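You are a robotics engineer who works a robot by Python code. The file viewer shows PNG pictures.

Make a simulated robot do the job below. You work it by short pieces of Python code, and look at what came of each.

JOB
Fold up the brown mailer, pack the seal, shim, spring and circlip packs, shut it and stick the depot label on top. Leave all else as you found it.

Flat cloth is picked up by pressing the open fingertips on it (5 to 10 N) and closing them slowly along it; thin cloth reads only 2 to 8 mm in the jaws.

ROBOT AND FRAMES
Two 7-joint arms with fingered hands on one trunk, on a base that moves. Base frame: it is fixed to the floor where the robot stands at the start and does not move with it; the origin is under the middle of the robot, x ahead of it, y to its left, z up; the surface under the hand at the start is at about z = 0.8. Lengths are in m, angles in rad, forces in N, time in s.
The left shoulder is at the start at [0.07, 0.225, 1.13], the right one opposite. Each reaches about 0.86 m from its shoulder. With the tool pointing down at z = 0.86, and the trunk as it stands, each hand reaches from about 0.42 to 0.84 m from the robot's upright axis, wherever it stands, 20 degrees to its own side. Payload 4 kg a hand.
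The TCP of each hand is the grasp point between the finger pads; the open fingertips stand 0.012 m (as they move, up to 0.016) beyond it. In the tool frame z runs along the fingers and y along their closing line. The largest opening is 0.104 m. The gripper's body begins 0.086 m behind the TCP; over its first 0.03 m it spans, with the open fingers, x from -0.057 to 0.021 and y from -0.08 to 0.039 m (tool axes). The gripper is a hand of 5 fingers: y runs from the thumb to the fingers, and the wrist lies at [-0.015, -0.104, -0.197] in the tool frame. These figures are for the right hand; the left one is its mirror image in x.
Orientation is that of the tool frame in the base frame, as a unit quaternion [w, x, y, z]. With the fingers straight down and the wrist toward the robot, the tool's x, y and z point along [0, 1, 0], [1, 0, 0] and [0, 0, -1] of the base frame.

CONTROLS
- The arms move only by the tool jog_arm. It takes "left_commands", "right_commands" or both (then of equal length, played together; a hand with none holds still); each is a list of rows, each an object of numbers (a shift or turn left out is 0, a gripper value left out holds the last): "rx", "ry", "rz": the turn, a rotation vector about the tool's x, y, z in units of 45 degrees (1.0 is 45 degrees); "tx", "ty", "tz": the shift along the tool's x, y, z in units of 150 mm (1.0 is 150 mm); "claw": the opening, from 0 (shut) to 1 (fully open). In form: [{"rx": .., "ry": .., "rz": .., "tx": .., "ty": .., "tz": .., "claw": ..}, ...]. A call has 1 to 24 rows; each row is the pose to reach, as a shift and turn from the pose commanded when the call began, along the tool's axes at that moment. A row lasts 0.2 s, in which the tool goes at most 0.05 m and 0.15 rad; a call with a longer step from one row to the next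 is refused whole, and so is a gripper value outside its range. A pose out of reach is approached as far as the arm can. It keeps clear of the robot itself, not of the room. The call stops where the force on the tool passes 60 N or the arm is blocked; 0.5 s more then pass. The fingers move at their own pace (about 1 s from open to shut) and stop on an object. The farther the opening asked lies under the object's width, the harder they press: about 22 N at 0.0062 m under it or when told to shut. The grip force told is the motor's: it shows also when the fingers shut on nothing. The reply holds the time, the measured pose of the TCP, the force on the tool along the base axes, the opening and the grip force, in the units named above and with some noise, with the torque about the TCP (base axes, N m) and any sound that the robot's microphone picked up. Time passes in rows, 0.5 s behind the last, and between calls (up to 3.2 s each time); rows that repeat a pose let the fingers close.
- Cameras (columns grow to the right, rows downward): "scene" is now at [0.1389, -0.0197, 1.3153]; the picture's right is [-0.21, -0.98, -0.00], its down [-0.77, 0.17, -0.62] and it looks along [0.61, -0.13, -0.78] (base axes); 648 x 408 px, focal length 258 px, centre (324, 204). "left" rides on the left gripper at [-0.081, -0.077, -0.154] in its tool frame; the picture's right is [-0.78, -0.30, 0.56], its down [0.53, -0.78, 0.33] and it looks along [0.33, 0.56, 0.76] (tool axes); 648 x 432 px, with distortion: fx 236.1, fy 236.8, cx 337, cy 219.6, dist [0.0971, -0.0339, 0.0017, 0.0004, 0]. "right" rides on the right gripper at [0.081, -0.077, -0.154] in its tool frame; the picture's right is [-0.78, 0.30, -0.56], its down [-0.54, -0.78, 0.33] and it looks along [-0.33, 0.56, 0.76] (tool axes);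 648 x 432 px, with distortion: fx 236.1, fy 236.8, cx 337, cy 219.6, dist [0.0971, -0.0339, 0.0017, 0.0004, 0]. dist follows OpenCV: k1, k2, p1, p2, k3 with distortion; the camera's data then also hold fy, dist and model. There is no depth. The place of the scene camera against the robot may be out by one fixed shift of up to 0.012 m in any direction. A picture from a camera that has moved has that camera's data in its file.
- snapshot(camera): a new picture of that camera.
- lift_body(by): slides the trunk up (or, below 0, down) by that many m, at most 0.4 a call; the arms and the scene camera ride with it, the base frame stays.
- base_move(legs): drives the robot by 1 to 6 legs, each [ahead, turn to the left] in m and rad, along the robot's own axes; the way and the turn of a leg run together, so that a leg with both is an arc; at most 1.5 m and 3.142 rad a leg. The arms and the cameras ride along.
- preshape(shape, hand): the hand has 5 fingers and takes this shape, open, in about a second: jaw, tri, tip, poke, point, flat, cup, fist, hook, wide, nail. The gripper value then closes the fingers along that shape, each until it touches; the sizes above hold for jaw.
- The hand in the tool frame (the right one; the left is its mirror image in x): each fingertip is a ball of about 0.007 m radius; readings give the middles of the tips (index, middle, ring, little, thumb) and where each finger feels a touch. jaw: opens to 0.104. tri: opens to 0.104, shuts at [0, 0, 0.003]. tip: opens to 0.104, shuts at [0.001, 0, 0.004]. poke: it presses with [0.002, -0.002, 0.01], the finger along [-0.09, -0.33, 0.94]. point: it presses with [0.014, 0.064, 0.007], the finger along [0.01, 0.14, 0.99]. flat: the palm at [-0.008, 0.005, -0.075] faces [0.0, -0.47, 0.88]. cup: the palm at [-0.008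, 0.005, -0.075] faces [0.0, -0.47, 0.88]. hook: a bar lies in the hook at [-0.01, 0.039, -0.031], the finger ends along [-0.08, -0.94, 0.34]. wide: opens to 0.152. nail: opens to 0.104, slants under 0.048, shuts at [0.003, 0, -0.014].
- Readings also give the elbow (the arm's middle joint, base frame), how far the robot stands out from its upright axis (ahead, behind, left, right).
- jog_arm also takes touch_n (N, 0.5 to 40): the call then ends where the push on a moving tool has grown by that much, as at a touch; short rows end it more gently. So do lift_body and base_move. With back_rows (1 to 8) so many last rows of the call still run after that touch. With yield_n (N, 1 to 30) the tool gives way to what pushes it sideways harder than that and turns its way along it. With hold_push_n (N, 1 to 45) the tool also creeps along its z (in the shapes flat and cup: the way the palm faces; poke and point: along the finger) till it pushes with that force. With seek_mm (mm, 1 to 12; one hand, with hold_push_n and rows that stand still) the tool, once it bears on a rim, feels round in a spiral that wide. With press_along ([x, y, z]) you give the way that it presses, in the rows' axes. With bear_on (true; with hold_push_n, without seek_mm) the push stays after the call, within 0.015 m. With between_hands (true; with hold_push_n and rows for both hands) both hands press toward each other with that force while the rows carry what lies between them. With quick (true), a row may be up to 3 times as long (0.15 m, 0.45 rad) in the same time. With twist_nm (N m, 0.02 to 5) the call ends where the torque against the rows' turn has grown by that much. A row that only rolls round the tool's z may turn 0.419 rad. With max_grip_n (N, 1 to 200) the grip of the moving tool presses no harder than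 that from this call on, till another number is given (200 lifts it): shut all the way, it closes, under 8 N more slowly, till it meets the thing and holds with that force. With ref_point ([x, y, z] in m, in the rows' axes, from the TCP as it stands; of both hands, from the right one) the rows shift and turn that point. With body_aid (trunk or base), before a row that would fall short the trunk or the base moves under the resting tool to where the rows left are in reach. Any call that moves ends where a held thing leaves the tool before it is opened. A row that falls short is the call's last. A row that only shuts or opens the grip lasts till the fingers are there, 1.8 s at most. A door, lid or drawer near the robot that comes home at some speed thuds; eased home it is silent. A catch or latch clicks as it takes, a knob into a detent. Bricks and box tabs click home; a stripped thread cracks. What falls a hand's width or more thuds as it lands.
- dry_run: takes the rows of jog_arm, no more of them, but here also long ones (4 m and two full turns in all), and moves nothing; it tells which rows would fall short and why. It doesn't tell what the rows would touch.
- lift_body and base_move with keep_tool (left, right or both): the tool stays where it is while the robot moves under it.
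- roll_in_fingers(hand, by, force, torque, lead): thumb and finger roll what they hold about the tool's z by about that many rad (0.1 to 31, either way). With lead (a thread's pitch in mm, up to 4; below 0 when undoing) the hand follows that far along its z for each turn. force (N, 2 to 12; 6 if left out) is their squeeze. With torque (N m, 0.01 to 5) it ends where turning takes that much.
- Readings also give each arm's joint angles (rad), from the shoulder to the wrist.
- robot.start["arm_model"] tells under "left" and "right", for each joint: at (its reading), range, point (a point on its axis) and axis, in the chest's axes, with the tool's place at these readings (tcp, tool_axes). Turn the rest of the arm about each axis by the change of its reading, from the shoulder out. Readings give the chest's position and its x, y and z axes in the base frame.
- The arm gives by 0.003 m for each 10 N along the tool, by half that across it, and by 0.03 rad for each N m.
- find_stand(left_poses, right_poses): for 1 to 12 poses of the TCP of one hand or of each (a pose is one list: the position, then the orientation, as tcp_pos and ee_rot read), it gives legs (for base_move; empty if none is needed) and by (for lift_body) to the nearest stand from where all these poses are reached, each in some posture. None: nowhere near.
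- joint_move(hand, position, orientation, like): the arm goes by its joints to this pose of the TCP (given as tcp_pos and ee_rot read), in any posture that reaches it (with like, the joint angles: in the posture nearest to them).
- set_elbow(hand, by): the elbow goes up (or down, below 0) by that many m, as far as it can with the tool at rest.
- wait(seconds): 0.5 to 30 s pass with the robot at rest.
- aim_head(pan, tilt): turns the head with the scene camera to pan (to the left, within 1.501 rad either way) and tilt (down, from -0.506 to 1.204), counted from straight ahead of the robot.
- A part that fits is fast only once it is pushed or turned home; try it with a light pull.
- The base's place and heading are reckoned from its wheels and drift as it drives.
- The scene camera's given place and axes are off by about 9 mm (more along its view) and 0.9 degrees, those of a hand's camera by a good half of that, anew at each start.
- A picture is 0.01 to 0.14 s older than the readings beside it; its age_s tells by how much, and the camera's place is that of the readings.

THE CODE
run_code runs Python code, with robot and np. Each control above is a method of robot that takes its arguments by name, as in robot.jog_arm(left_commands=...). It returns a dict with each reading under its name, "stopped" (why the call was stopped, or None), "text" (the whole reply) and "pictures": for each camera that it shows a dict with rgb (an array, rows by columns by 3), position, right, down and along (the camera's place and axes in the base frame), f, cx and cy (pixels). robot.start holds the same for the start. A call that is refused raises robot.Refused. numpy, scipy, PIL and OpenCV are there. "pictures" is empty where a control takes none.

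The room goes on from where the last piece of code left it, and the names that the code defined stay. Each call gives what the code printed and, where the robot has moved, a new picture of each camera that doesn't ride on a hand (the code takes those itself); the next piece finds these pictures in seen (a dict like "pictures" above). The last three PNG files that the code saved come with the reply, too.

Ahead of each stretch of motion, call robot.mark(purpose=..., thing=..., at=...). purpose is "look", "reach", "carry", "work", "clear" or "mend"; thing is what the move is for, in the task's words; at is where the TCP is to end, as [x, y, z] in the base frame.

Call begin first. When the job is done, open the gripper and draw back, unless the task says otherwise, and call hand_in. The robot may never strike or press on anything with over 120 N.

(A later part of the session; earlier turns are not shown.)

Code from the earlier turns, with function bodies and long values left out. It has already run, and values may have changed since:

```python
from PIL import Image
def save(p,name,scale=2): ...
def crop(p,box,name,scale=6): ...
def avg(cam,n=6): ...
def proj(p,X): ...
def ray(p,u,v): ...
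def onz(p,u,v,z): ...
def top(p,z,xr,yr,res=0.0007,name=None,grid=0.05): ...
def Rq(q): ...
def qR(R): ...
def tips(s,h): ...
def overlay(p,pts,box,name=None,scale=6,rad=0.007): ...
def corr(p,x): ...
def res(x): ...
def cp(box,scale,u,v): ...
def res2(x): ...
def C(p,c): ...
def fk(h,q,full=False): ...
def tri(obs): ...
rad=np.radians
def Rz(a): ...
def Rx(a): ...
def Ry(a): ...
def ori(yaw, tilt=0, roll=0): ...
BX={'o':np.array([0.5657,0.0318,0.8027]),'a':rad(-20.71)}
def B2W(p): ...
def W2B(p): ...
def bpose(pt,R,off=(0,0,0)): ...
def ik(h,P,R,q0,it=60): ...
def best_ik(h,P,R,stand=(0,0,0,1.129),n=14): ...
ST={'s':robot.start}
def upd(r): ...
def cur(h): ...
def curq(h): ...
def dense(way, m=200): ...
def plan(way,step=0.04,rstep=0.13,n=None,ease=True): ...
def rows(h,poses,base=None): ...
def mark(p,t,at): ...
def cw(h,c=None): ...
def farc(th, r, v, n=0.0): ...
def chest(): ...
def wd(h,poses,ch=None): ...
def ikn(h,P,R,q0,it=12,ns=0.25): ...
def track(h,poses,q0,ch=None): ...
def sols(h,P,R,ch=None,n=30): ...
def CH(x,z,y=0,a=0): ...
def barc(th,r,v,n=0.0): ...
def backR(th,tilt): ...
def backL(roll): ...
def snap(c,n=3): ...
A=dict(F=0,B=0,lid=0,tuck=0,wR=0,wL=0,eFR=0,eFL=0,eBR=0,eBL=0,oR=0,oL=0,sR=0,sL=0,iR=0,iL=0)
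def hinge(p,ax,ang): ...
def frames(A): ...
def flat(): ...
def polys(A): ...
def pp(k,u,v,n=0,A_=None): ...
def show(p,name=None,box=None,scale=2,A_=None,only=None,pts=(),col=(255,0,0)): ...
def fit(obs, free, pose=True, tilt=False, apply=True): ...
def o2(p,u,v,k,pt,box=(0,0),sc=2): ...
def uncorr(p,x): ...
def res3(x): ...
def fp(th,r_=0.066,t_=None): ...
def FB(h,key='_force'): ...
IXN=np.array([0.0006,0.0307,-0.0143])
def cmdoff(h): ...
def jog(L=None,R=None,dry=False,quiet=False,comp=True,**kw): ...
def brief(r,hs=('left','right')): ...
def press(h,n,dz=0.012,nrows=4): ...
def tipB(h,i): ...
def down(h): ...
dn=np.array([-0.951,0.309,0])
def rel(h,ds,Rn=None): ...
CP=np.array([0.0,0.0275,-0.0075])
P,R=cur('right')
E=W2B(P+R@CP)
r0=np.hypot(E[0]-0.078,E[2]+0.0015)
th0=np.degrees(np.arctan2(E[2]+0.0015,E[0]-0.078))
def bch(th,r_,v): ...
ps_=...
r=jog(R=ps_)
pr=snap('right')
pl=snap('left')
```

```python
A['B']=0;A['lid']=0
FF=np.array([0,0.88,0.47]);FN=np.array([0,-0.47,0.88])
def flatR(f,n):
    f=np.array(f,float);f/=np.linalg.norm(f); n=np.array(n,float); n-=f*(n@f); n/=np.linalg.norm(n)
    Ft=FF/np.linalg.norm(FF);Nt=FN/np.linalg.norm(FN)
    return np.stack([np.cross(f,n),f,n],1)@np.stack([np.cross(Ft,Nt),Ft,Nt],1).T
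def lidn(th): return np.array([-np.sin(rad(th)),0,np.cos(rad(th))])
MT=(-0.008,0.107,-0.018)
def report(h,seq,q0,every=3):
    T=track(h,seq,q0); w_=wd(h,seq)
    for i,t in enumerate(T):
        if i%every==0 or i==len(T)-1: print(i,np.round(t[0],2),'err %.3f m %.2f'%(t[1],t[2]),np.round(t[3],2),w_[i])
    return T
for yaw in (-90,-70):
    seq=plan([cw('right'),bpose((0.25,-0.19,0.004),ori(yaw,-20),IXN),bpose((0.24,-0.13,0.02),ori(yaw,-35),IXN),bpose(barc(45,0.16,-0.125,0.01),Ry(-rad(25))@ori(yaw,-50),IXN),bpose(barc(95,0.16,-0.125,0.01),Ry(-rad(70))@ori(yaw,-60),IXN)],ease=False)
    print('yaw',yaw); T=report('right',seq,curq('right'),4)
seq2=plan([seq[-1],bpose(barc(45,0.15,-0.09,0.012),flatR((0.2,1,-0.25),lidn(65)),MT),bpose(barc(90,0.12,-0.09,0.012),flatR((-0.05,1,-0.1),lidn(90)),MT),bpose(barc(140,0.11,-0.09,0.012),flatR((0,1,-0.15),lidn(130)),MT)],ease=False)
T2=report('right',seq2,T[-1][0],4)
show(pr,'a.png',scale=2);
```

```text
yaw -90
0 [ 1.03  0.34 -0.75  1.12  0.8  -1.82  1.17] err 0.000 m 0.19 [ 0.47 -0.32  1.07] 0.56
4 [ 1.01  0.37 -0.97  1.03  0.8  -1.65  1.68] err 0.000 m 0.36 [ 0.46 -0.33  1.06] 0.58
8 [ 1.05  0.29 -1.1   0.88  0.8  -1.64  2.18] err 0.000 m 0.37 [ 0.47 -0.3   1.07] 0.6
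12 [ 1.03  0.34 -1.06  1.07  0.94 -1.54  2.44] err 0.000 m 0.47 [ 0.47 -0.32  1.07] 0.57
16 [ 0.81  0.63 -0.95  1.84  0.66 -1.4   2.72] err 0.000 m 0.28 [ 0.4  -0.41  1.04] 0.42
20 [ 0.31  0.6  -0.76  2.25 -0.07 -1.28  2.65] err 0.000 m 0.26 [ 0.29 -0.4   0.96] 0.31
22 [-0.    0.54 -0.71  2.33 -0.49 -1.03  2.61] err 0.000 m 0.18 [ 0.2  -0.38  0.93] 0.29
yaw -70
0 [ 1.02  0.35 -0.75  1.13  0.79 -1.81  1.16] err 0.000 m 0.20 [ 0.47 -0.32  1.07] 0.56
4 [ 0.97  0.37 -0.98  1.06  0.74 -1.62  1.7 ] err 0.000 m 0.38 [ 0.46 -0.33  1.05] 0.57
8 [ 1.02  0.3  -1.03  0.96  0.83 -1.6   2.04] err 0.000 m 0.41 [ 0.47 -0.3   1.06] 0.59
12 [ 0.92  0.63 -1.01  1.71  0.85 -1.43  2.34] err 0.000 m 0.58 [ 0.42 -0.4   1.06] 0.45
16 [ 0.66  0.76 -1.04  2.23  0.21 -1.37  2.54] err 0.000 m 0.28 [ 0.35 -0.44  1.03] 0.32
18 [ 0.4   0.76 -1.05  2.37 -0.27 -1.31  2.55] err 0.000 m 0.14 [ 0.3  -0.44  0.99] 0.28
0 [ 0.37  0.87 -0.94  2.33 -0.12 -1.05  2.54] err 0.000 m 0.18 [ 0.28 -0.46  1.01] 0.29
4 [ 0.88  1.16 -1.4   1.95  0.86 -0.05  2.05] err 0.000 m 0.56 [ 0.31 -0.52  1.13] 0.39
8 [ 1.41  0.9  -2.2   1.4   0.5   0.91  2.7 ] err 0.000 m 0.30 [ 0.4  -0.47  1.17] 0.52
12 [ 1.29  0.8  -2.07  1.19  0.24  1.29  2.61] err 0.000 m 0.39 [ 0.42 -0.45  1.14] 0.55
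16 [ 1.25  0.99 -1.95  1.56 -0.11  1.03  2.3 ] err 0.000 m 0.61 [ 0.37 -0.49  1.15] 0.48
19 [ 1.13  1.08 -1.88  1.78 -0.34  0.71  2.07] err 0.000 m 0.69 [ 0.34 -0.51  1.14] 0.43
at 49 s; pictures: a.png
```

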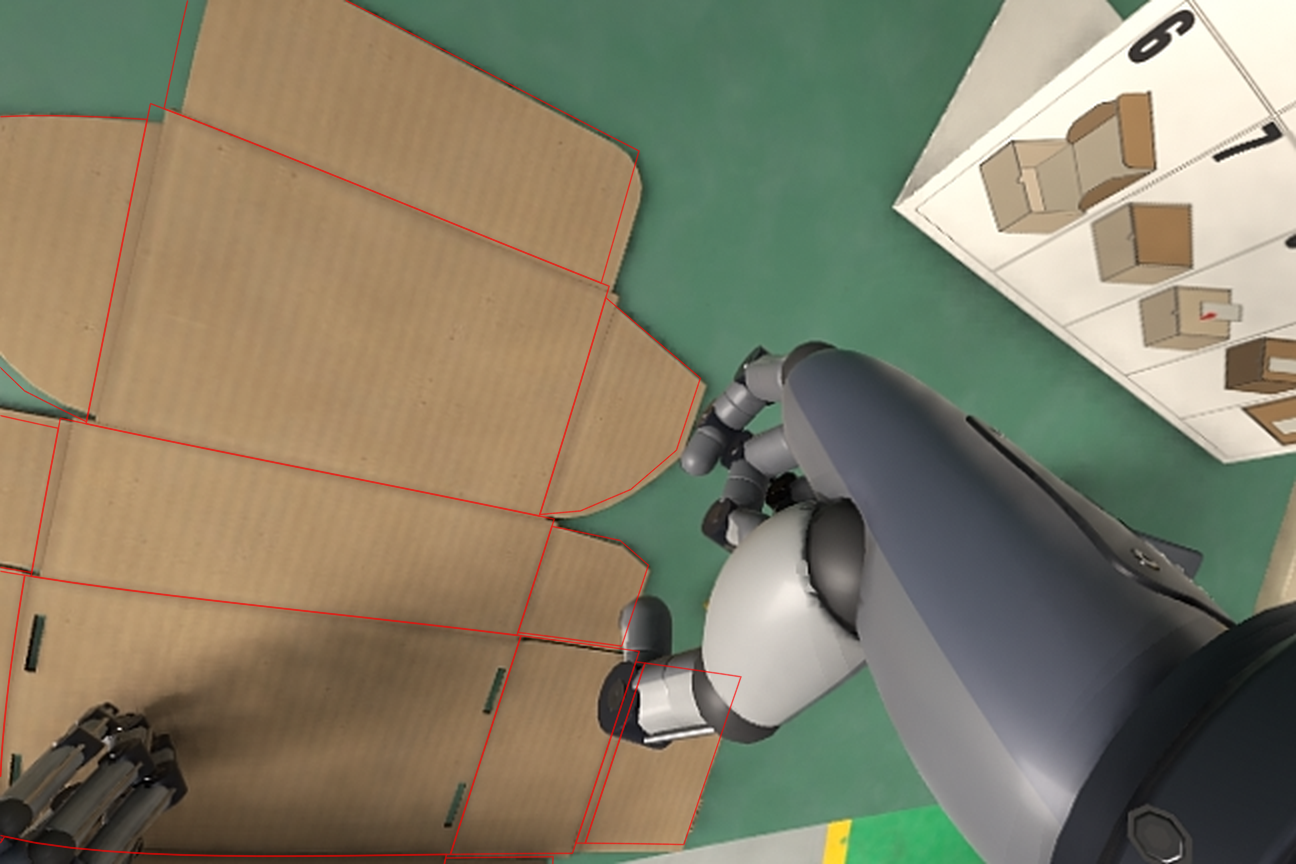

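```python
SL={'LB1':(0.056,0.1117),'LB2':(0.025,0.1117),'LF1':(-0.025,0.1117),'LF2':(-0.056,0.1117),'RB1':(0.056,-0.1117),'RB2':(0.025,-0.1117),'RF1':(-0.025,-0.1117),'RF2':(-0.056,-0.1117)}
ob=[o2(pr,501,668,'base',SL['RB1']),o2(pr,487,712,'base',SL['RB2']),o2(pr,462,784,'base',SL['RF1']),o2(pr,447,826,'base',SL['RF2']),o2(pr,41,615,'base',SL['LB1']),o2(pr,31,671,'base',SL['LB2']),o2(pr,707,386,'wR',(0.277,-0.181)),o2(pr,180,108,'tuck',(0.311,0.101)),o2(pr,612,292,'tuck',(0.311,-0.101))]
fit(ob,[]); print(BX['o'],np.degrees(BX['a']),W2B(cur('left')[0]),FB('left'))
pl=snap('left',8); show(pl,'a.png',scale=2); crop(pl,(400,200,480,290),'b.png',8)
```

```text
shift [-0.0008 -0.0007 -0.    ] yaw,pitch,roll [-1.1 -0.  -0. ] {} res [ 0.6  0.8  0.   0.8  0.4  0.   0.5  0.7 -1.3  0.4 -1.5  0.1  0.7 -1.1  1.7 -0.1 -0.5 -2.2]
[0.5688 0.024  0.8033] -17.436321962959113 [-0.0225  0.0602  0.0097] [-2.3276  0.7364 15.5   ]
at 49 s; pictures: a.png, b.png
```

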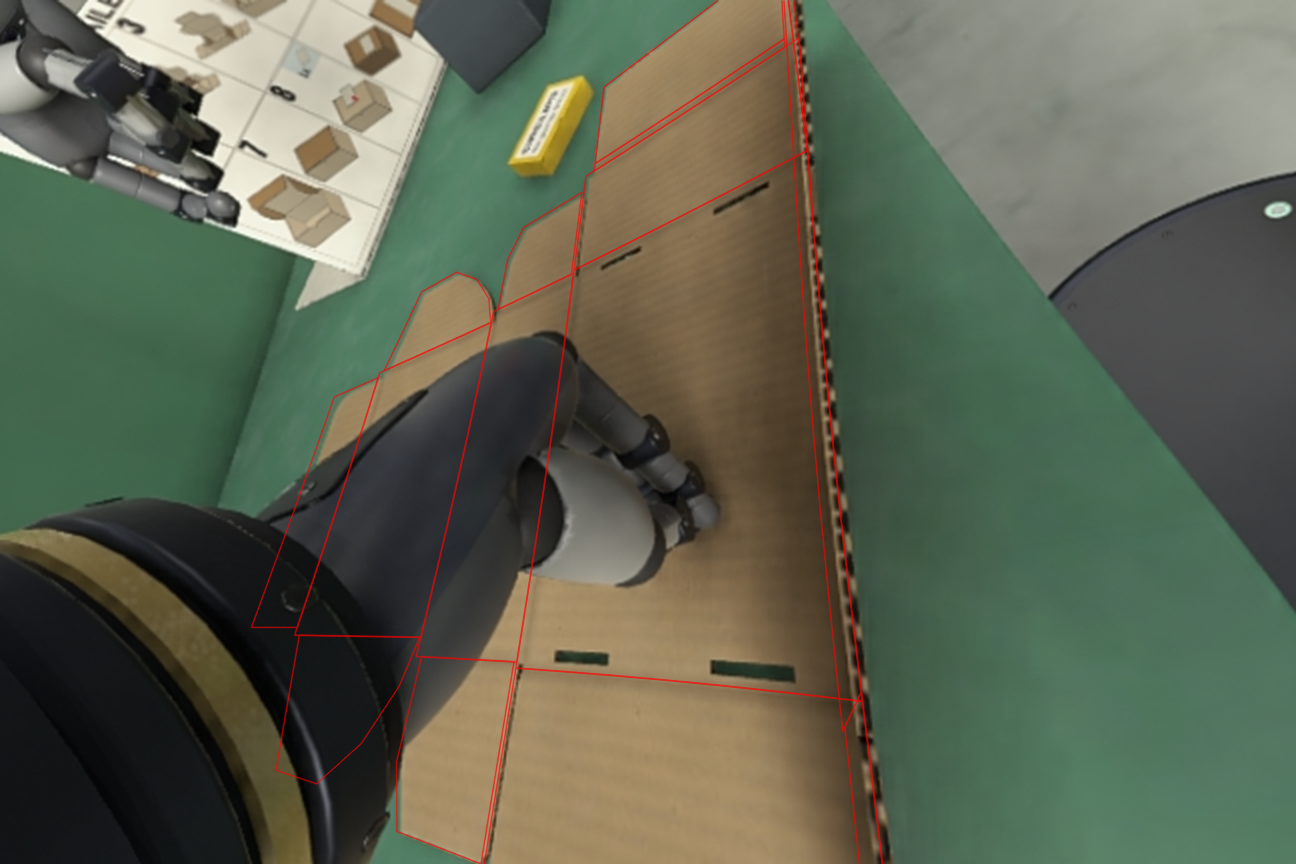

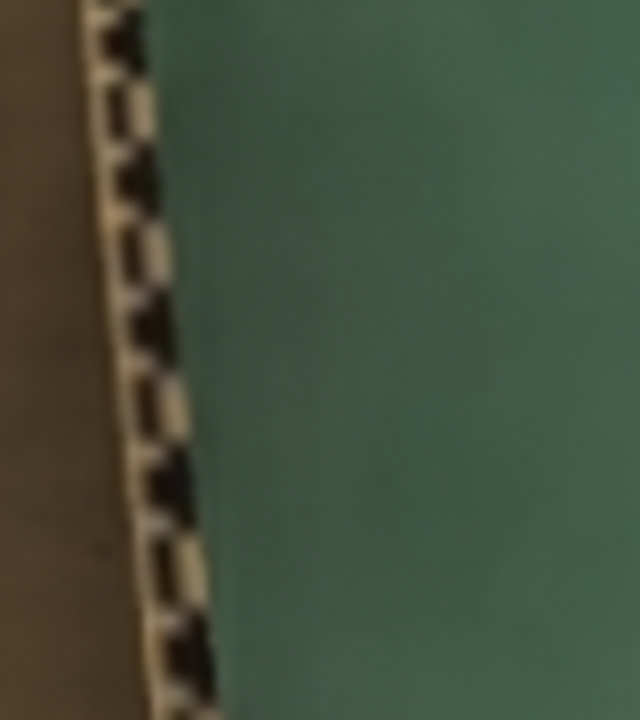

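```python
MID=np.array([-0.0107,0.0592,0.0039])
Rw_=ori(-90,-20)
mark('mend','brown mailer lid wing',bpose((0.25,-0.192,0.004),Rw_,MID)[0])
r=upd(robot.preshape(shape='jaw',hand='right'))
r=jog([cw('left')]*3,comp=False,hold_push_n=28,bear_on=True,quiet=True); print(FB('left'))
seq=plan([cw('right'),bpose((0.255,-0.195,0.06),ori(-65,-25),MID),bpose((0.25,-0.194,0.014),Rw_,MID)])
T=report('right',seq,curq('right'),20)
r=jog(R=seq,quiet=True)
r=jog(R=[bpose((0.25,-0.194,w_),Rw_,MID) for w_ in (0.010,0.007,0.005,0.003,0.001,-0.001)],touch_n=1.5)
print(W2B(tips(ST['s'],'right')))
pr=snap('right');pl=snap('left')
Image.fromarray(np.hstack([show(pr,None,(260,130,440,310),4,only=['wR','lid','tuck']),show(pl,None,(130,50,310,230),4,only=['wR','lid','tuck'])])).save('a.png')
```

```text
[-4.6442  2.1051 26.7   ]
0 [ 1.08  0.34 -0.75  1.12  0.84 -1.86  1.12] err 0.000 m 0.15 [ 0.48 -0.32  1.09] 0.56
11 [ 1.22  0.25 -1.36  0.78  1.05 -1.64  2.4 ] err 0.000 m 0.37 [ 0.5  -0.29  1.12] 0.61
t 55.5 stopped: stopped in row 5 (right hand): the force on the tool changed by as much as was asked; the 
  right W [ 0.7772 -0.1879  0.8325] B [ 0.2623 -0.1397  0.0292] FB [-0.1 -0.8  1.2] w 0.0968 q [ 1.01  0.12 -0.73  0.76  0.42 -1.78  2.22] elb [ 0.47 -0.25  1.06]
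  * left_still pressing with 28
  * right_touch [None, [-0.0091, 0.0623, 0.0126], None, None, None]
[[ 0.269  -0.1934  0.0067]
 [ 0.2515 -0.1937  0.0053]
 [ 0.2347 -0.1961  0.0085]
 [ 0.2207 -0.1985  0.0262]
 [ 0.2619 -0.0828  0.0478]]
at 56 s; pictures: scene, a.png
```

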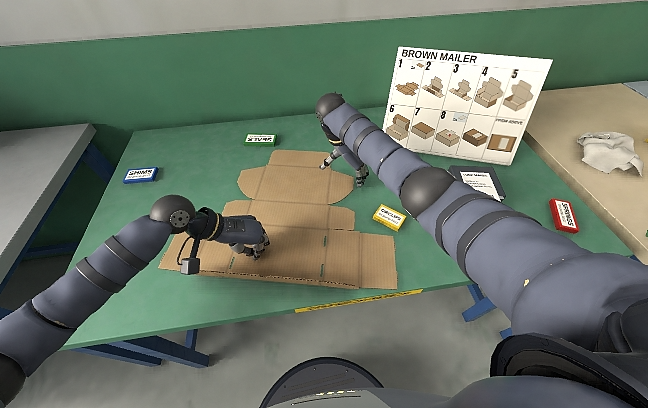

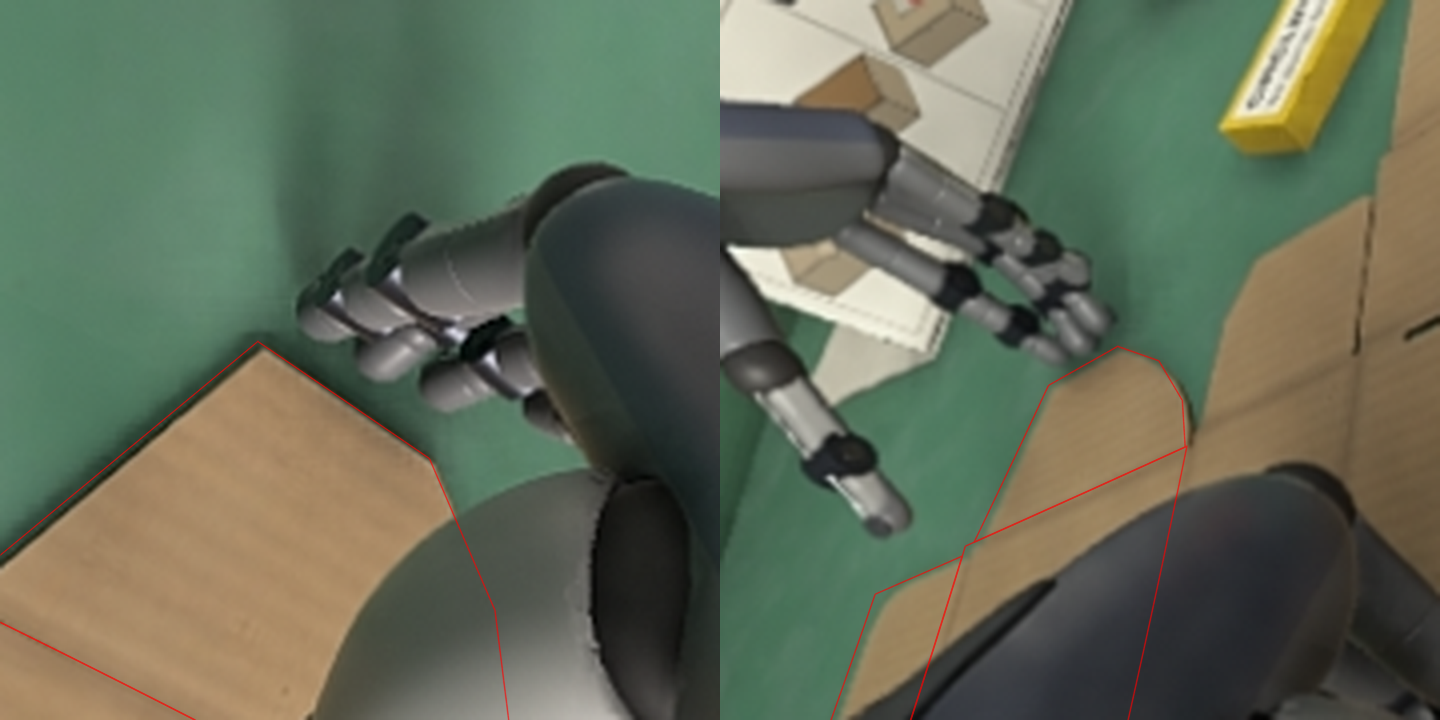

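```python
t0=tipB('right',1); t0[2]=0.0045
ps_=[bpose(t0+[0,dv,dz],ori(-90,t_),MID) for dv,dz,t_ in ((0,0.001,-27),(0,0.001,-34),(0.001,0.0005,-41),(0.002,0,-47),(0.003,0,-47))]
r=jog(R=ps_,quiet=True)
r=jog(R=rel('right',[(0,0,0)]*3),comp=False,hold_push_n=1.5,press_along=down('right')); print(W2B(tips(ST['s'],'right'))[:3])
r=jog(R=rel('right',[(0,d,0) for d in (0.002,0.004,0.006,0.008,0.010,0.012)]),comp=False,touch_n=5); print(W2B(tips(ST['s'],'right'))[:3],r['right_fingertips'][:3])
pr=snap('right');pl=snap('left')
Image.fromarray(np.hstack([show(pr,None,(260,130,440,310),4,only=['wR','lid','tuck']),show(pl,None,(130,50,310,230),4,only=['wR','lid','tuck'])])).save('a.png')
```

```text
t 61.5 stopped: 
  right W [ 0.7721 -0.1981  0.8525] B [ 0.2605 -0.1509  0.0492] FB [-0.4  0.2  2. ] w 0.0984 q [ 0.83  0.31 -0.44  1.06  0.68 -1.68  2.12] elb [ 0.44 -0.32  1.02]
  * left_mean force [-3.1, 2.3, 26.8]
  * left_still pressing with 28
  * right_mean force [-0.08, -0.05, 1.86]
  * right_touch [None, [-0.0069, 0.0613, 0.012], None, None, None]
[[ 0.2665 -0.1886  0.0047]
 [ 0.2495 -0.1878  0.0034]
 [ 0.2322 -0.191   0.0053]]
t 63.3 stopped: stopped in row 6 (right hand): the force on the tool changed by as much as was asked; the 
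  right W [ 0.7741 -0.1931  0.8544] B [ 0.2609 -0.1456  0.0511] FB [ 0.3 -2.   2.6] w 0.0984 q [ 0.83  0.29 -0.44  1.06  0.67 -1.69  2.13] elb [ 0.44 -0.31  1.02]
  * left_still pressing with 28
  * right_touch [None, [-0.0092, 0.0606, 0.011], None, None, None]
[[ 0.2671 -0.1837  0.007 ]
 [ 0.2491 -0.1846  0.0054]
 [ 0.2328 -0.1861  0.0074]] [[0.0064, 0.0582, 0.0028], [-0.0116, 0.0601, 0.0032], [-0.0279, 0.0597, 0.0006]]
at 63 s; pictures: scene, a.png
```

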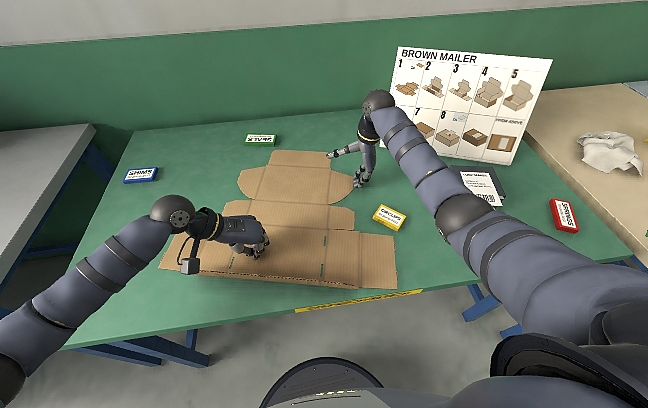

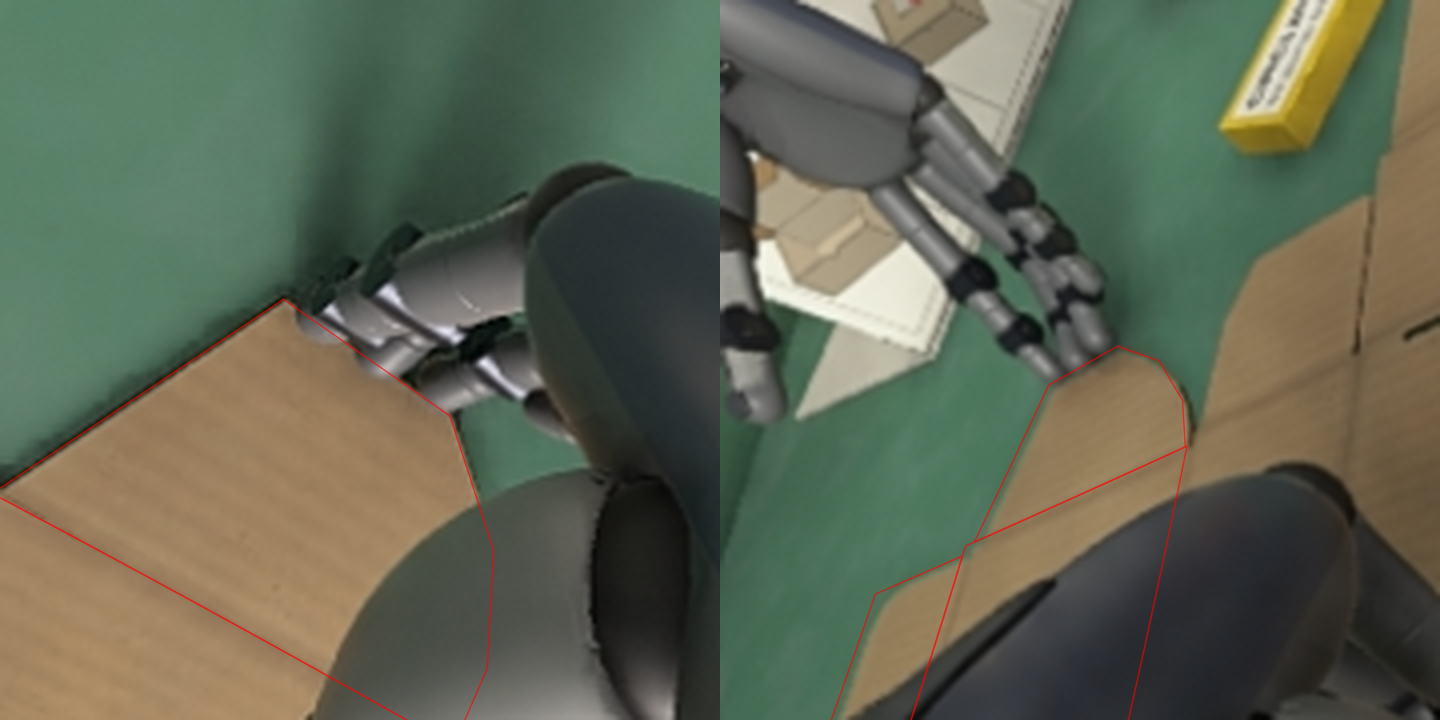

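```python
def along(h,d): d=np.array(d,float); return (cur(h)[1].T@Rz(BX['a'])@(d/np.linalg.norm(d))).tolist()
t0=tipB('right',1)
r=jog(R=[bpose(t0+[0,0,dz],ori(-90,t_),MID) for dz,t_ in ((-0.0005,-51),(-0.001,-55),(-0.0015,-55),(-0.0015,-55),(-0.0015,-55))],comp=False,hold_push_n=7,press_along=along('right',(0,0.85,-0.53))); print(W2B(tips(ST['s'],'right'))[:3],r['right_fingertips'][:3])
def relrot(h,items,pt):
    # items: (shift in box frame, extra rotation matrix in box frame) about tool point pt, from the pose now
    P,R=cur(h); X=P+R@pt; Q=Rz(BX['a']); out=[]
    for d,Rb in items:
        R2=Q@Rb@Q.T@R; out.append((X+Q@np.array(d,float)-R2@pt,R2))
    return out
its=[((0,0.075*(1-np.cos(rad(a))),0.075*np.sin(rad(a))),Rx(rad(e))) for a,e in ((1,2),(2.5,4),(4,6),(6,7),(8,7),(10,7),(12,7))]
r=jog(R=relrot('right',its,MID+[0,0,0.007]),comp=False,hold_push_n=6,press_along=along('right',(0,1,-0.1))); print(W2B(tips(ST['s'],'right'))[:3],r['right_fingertips'][:3])
pr=snap('right');pl=snap('left')
Image.fromarray(np.hstack([show(pr,None,(260,130,440,310),4,only=['wR','lid','tuck']),show(pl,None,(130,50,310,230),4,only=['wR','lid','tuck'])])).save('a.png')
```

```text
t 64.8 stopped: 
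  right W [ 0.7713 -0.1978  0.8569] B [ 0.2597 -0.1509  0.0536] FB [ 0.5 -4.8  9. ] w 0.0978 q [ 0.78  0.33 -0.35  1.09  0.76 -1.64  2.05] elb [ 0.43 -0.32  1.01]
  * left_mean force [-2.04, 3.68, 28.09]
  * left_still pressing with 28
  * right_mean force [-1.18, -6.37, 8.73]
  * right_touch [[0.0097, 0.0638, 0.0081], [-0.0107, 0.0616, 0.0091], None, None, None]
[[ 0.2653 -0.1804  0.0053]
 [ 0.2481 -0.1809  0.0035]
 [ 0.2319 -0.1851  0.0046]] [[0.0055, 0.0565, 0.004], [-0.0117, 0.0582, 0.0047], [-0.0279, 0.0597, 0.0006]]
t 66.8 stopped: 
  right W [ 0.7718 -0.2005  0.8705] B [ 0.261  -0.1533  0.0672] FB [ 2.8 -5.9 -0.5] w 0.0959 q [ 0.74  0.35 -0.28  1.12  0.85 -1.62  2.01] elb [ 0.42 -0.33  1.  ]
  * left_still pressing with 28
  * right_touch [None, [-0.0115, 0.0651, 0.0124], None, None, None]
[[ 0.2679 -0.179   0.0139]
 [ 0.2501 -0.1805  0.0111]
 [ 0.2334 -0.1812  0.0143]] [[0.0066, 0.0591, 0.0027], [-0.0112, 0.0622, 0.0027], [-0.0279, 0.0597, 0.0006]]
at 67 s; pictures: scene, a.png
```

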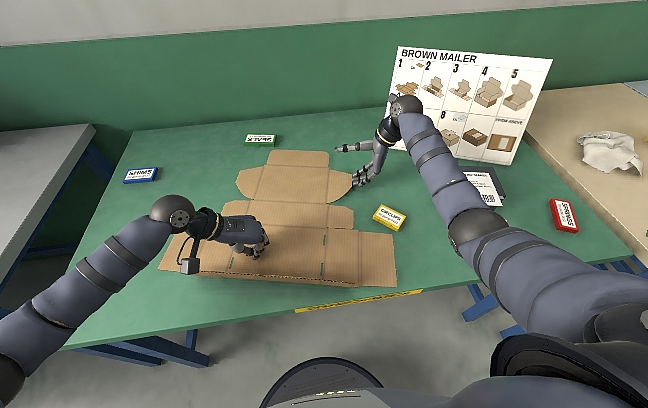

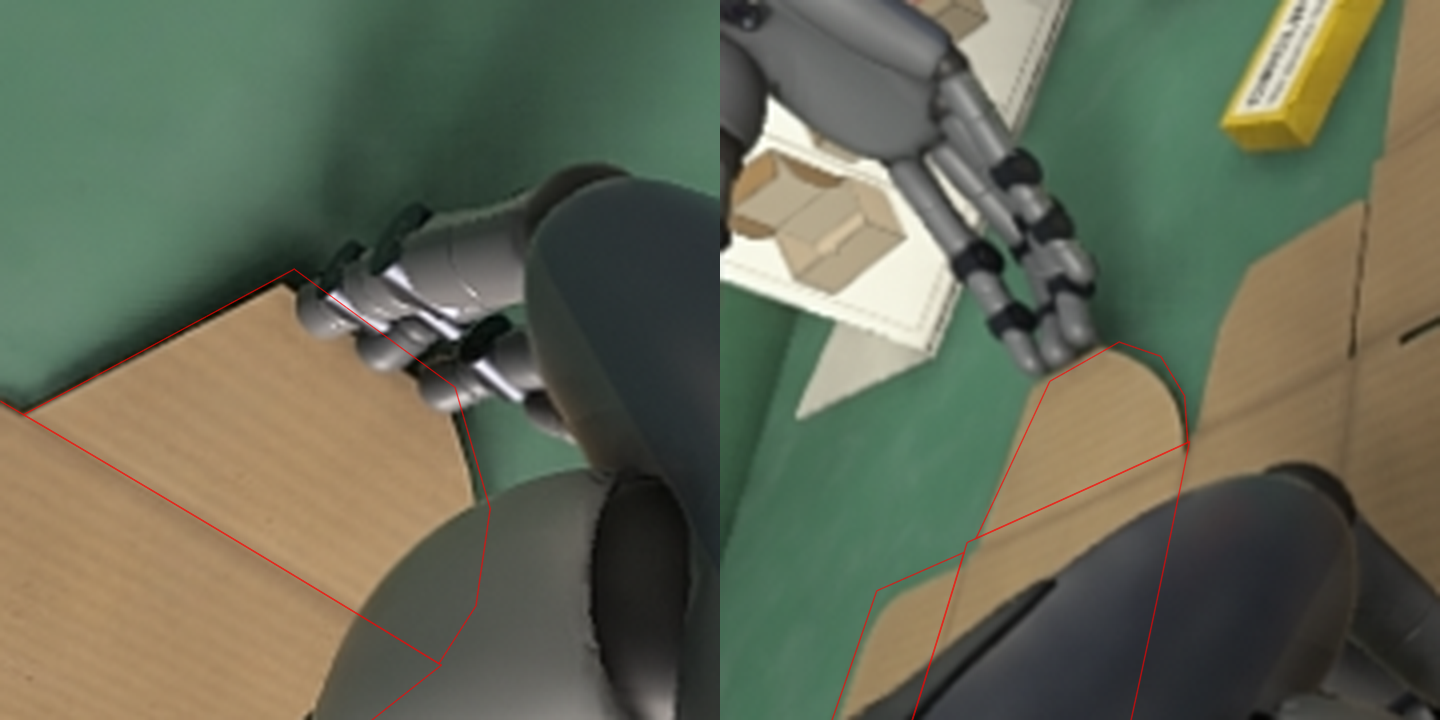

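```python
r=jog([cw('left')]*2,comp=False,hold_push_n=35,bear_on=True,quiet=True); print(FB('left'),FB('right'))
a0=5.5
its=[((0.001*min(1,i/2),0.075*(np.cos(rad(a0))-np.cos(rad(a))),0.075*(np.sin(rad(a))-np.sin(rad(a0)))),np.eye(3)) for i,a in enumerate((8,12,17,22,27,32,37,42,46))]
mark('work','brown mailer lid wing',relrot('right',its,MID)[-1][0])
r=jog(R=relrot('right',its,MID),comp=False,hold_push_n=6,press_along=along('right',(-0.05,0.906,-0.42))); print(W2B(tips(ST['s'],'right'))[:3],r['right_fingertips'][:3])
pr=snap('right');pl=snap('left'); A['wR']=45
Image.fromarray(np.hstack([show(pr,None,(260,130,440,310),4,only=['wR','lid','tuck']),show(pl,None,(130,50,310,230),4,only=['wR','lid','tuck'])])).save('a.png')
```

```text
[-2.733   4.6969 35.    ] [-0.5669  0.1364  0.6   ]
t 72.3 stopped: 
  right W [ 0.7843 -0.1564  0.9093] B [ 0.2597 -0.1075  0.106 ] FB [-0.5 -0.3  0.8] w 0.0959 q [ 0.81  0.27 -0.3   1.13  0.83 -1.67  2.1 ] elb [ 0.44 -0.31  1.02]
  * left_still pressing with 35
[[ 0.2662 -0.1324  0.0523]
 [ 0.2479 -0.1314  0.0521]
 [ 0.2317 -0.1345  0.0528]] [[0.0066, 0.0591, 0.0027], [-0.0117, 0.0589, 0.0037], [-0.0279, 0.0597, 0.0006]]
at 73 s; pictures: scene, a.png
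```

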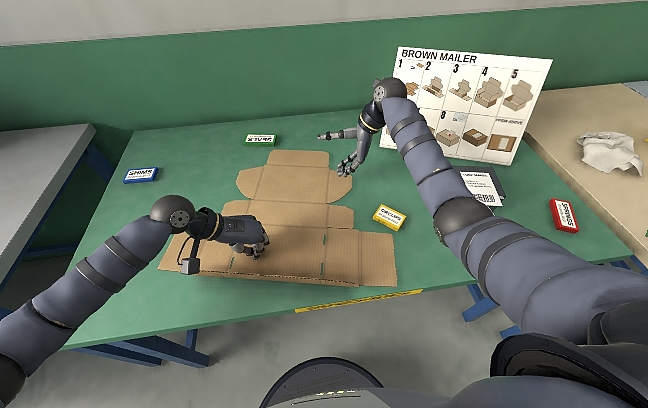

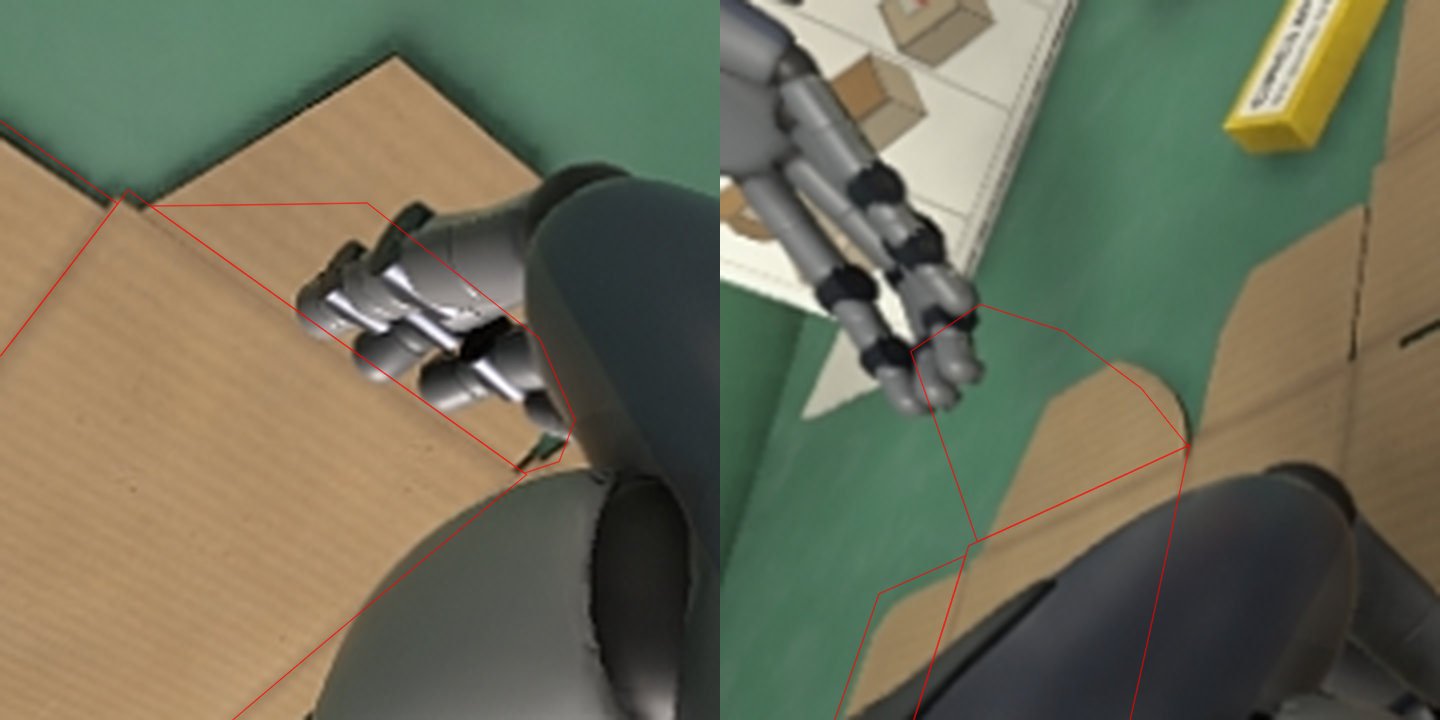

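```python
A['wR']=0
b1=((260,130),4); b2=((130,50),4)
fit([o2(pr,396,57,'wR',(0.277,-0.181),*b1),o2(pr,515,470,'wR',(0.160,-0.107),*b1),o2(pl,328,400,'wR',(0.277,-0.181),*b2),o2(pl,1365-720,207,'eBR',(0.080,-0.187),*b2),o2(pl,1352-720,358,'base',(0.078,-0.117),*b2)],[])
Rw_=ori(-90,-55)
mark('mend','brown mailer lid wing',bpose((0.25,-0.19,0.004),Rw_,MID)[0])
r=jog(R=plan([cw('right'),bpose((0.248,-0.185,0.03),ori(-90,-57),MID),bpose((0.248,-0.191,0.007),Rw_,MID)],step=0.025),quiet=True)
r=jog(R=rel('right',[(0,0,-0.002),(0,0,-0.004),(0,0.002,-0.0045),(0,0.004,-0.0045)]),hold_push_n=2.5,press_along=down('right'),quiet=True); print(FB('right'),tipB('right',1))
r=jog(R=rel('right',[(0,d,0) for d in (0.002,0.004,0.006,0.007,0.007)]),comp=False,hold_push_n=7,press_along=along('right',(0,0.95,-0.3))); print(W2B(tips(ST['s'],'right'))[:3])
NTM=MID+[0,0.003,0.0085]
P,R=cur('right'); K0=W2B(P+R@(np.array(r['right_fingertips'][1])+[0,0.003,0.0085])); print('K0',K0)
def wingpath(K0,angs,tl,pre=0.0052):
    out=[]
    for a,t_ in zip(angs,tl):
        c,s=np.cos(rad(a)),np.sin(rad(a)); f=0.002*min(1,a/25)
        out.append(bpose(K0+[-0.0008,0.075*(1-c)+pre*c+f*s,0.075*s-pre*s+f*c],ori(-90,t_),NTM))
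    return out
if FB('right')[1]<-4:
    ps_=wingpath(K0,(0.5,2.5,6,11,17,24,31,38,44,48),(-57,-60,-62,-62,-62,-62,-62,-62,-62,-62))
    mark('work','brown mailer lid wing',ps_[-1][0])
    r=jog(R=ps_,hold_push_n=6,press_along=along('right',(0,0.93,-0.37))); print(W2B(tips(ST['s'],'right'))[:3])
pr=snap('right',1);pl=snap('left',1); A['wR']=45
Image.fromarray(np.hstack([show(pr,None,(260,130,440,310),4,only=['wR','lid','tuck']),show(pl,None,(130,50,310,230),4,only=['wR','lid','tuck'])])).save('a.png')
```

```text
shift [ 0.0028  0.0052 -0.    ] yaw,pitch,roll [-0.1  0.   0. ] {} res [-0.2 -0.1 -0.9  2.5 -0.6 -1.4  0.4 -2.3 -0.7 -0.2]
[-1.0588 -0.9638  3.3   ] [ 0.2464 -0.1866  0.0026]
t 77.0 stopped: 
  right W [ 0.771  -0.1944  0.8583] B [ 0.2576 -0.1531  0.055 ] FB [-1.  -3.7  5.9] w 0.0978 q [ 0.78  0.31 -0.35  1.09  0.74 -1.65  2.06] elb [ 0.42 -0.32  1.01]
  * left_still pressing with 35
  * right_touch [None, [-0.0099, 0.0635, 0.0098], None, None, None]
[[ 0.2639 -0.1813  0.0087]
 [ 0.2471 -0.1851  0.004 ]
 [ 0.2295 -0.1883  0.0066]]
K0 [ 0.2471 -0.1799 -0.0034]
at 77 s; pictures: scene, a.png
```

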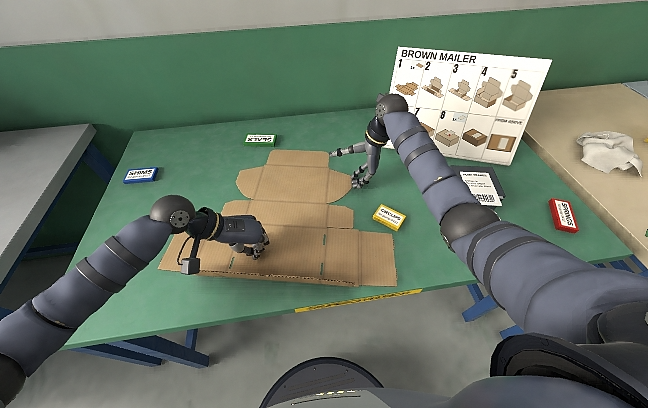

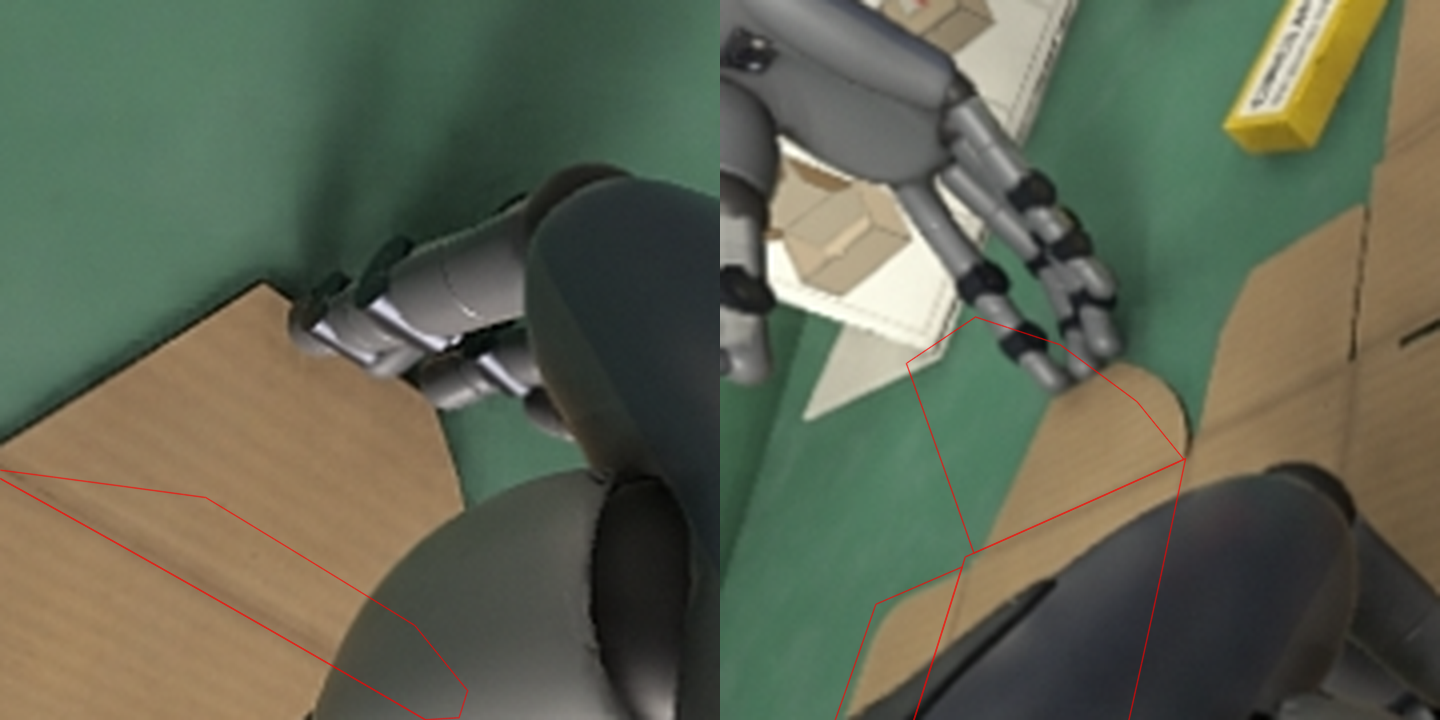

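```python
r=jog(R=rel('right',[(0,0.002,0.0003),(0,0.004,0.0006),(0,0.005,0.0006)]),comp=False); print(W2B(tips(ST['s'],'right'))[:3],cmdoff('right')@Rz(BX['a']))
if FB('right')[1]>-6:
    r=jog(R=rel('right',[(0,0.0015,0),(0,0.003,0)]),comp=False); print(W2B(tips(ST['s'],'right'))[:3])
P,R=cur('right'); K0=W2B(P+R@(np.array(r['right_fingertips'][1])+[0,0.003,0.0085])); print('K0',K0)
if FB('right')[1]<-5:
    ps_=wingpath(K0,(0.5,2.5,6,11,17,24,31,38,44,48),(-57,-60,-62,-62,-62,-62,-62,-62,-62,-62))
    mark('work','brown mailer lid wing',ps_[-1][0])
    r=jog(R=ps_,hold_push_n=6,press_along=along('right',(0,0.93,-0.37))); print(W2B(tips(ST['s'],'right'))[:3])
pr=snap('right',1);pl=snap('left',1); A['wR']=45
Image.fromarray(np.hstack([show(pr,None,(260,130,440,310),4,only=['wR','lid','tuck']),show(pl,None,(130,50,310,230),4,only=['wR','lid','tuck'])])).save('a.png')
```

```text
t 79.9 stopped: 
  right W [ 0.772  -0.1927  0.859 ] B [ 0.258  -0.1512  0.0557] FB [ 0.  -8.4  5.7] w 0.0978 q [ 0.78  0.3  -0.35  1.09  0.74 -1.65  2.07] elb [ 0.43 -0.32  1.01]
  * left_still pressing with 35
  * right_touch [None, [-0.0113, 0.0631, 0.0095], None, None, None]
[[ 0.2644 -0.1798  0.0096]
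 [ 0.2477 -0.1851  0.0041]
 [ 0.23   -0.1868  0.0076]] [-0.0001  0.0085 -0.0043]
K0 [ 0.2477 -0.18   -0.0033]
t 82.3 stopped: 
  right W [ 0.7794 -0.1707  0.9142] B [ 0.2584 -0.128   0.1109] FB [-0.6  0.1 -0.7] w 0.0974 q [ 0.79  0.3  -0.26  1.17  0.83 -1.7   2.09] elb [ 0.43 -0.32  1.01]
  * left_still pressing with 35
[[ 0.2645 -0.1489  0.0608]
 [ 0.2464 -0.1512  0.0566]
 [ 0.2301 -0.1554  0.0578]]
at 83 s; pictures: scene, a.png
```

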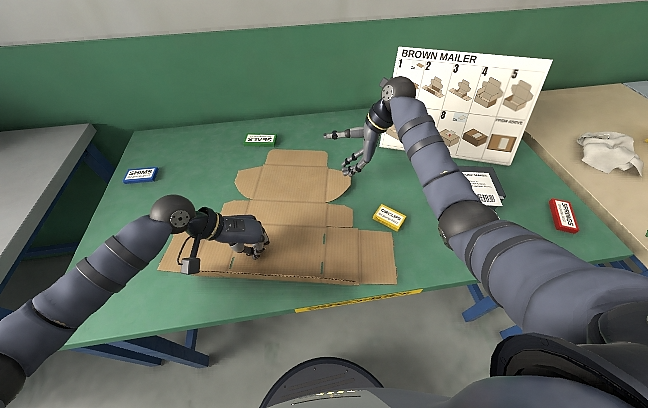

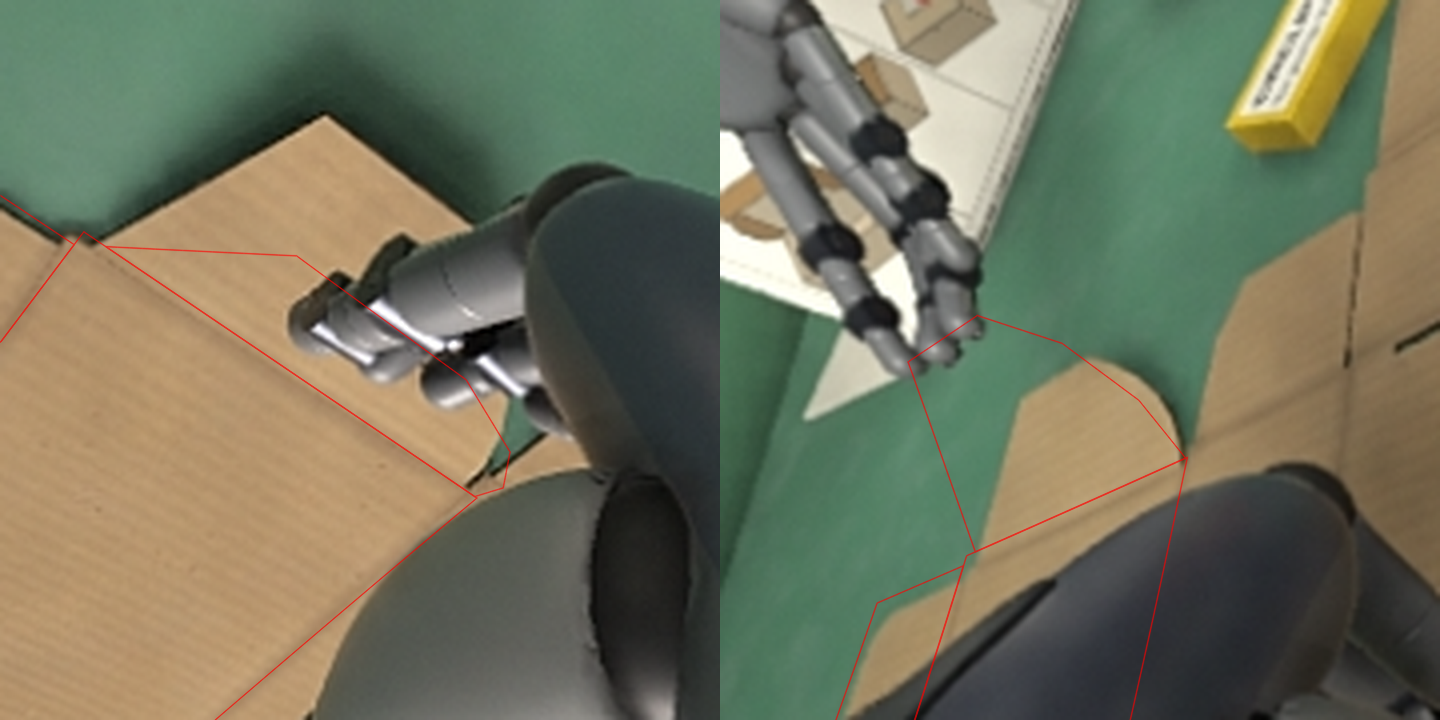

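```python
A['wR']=10
pr=snap('right',4);pl=snap('left',4)
ob=[o2(pr,326,115,'wR',(0.277,-0.181),*b1),o2(pr,468,487,'wR',(0.160,-0.107),*b1),o2(pr,100,243,'wR',(0.302,-0.107),*b1),o2(pl,301,400,'wR',(0.277,-0.181),*b2),o2(pl,1361-720,213,'eBR',(0.080,-0.187),*b2),o2(pl,1347-720,366,'base',(0.078,-0.117),*b2),o2(pl,1247-720,276,'eBR',(0.141,-0.187),*b2)]
fit(ob,['wR']); print(BX['o'],np.degrees(BX['a']))
show(pr,'a.png',scale=2); show(pl,'b.png',scale=2);
```

```text
shift [ 0.0027  0.0016 -0.    ] yaw,pitch,roll [0.3 0.  0. ] {'wR': np.float64(7.0)} res [ 0.8 -0.5 -1.2  2.6 -2.4  1.7  0.  -2.1  0.1 -1.8 -0.7 -0.2 -0.3 -0.3]
[0.5742 0.0308 0.8033] -17.231816867857045
at 85 s; pictures: a.png, b.png
```

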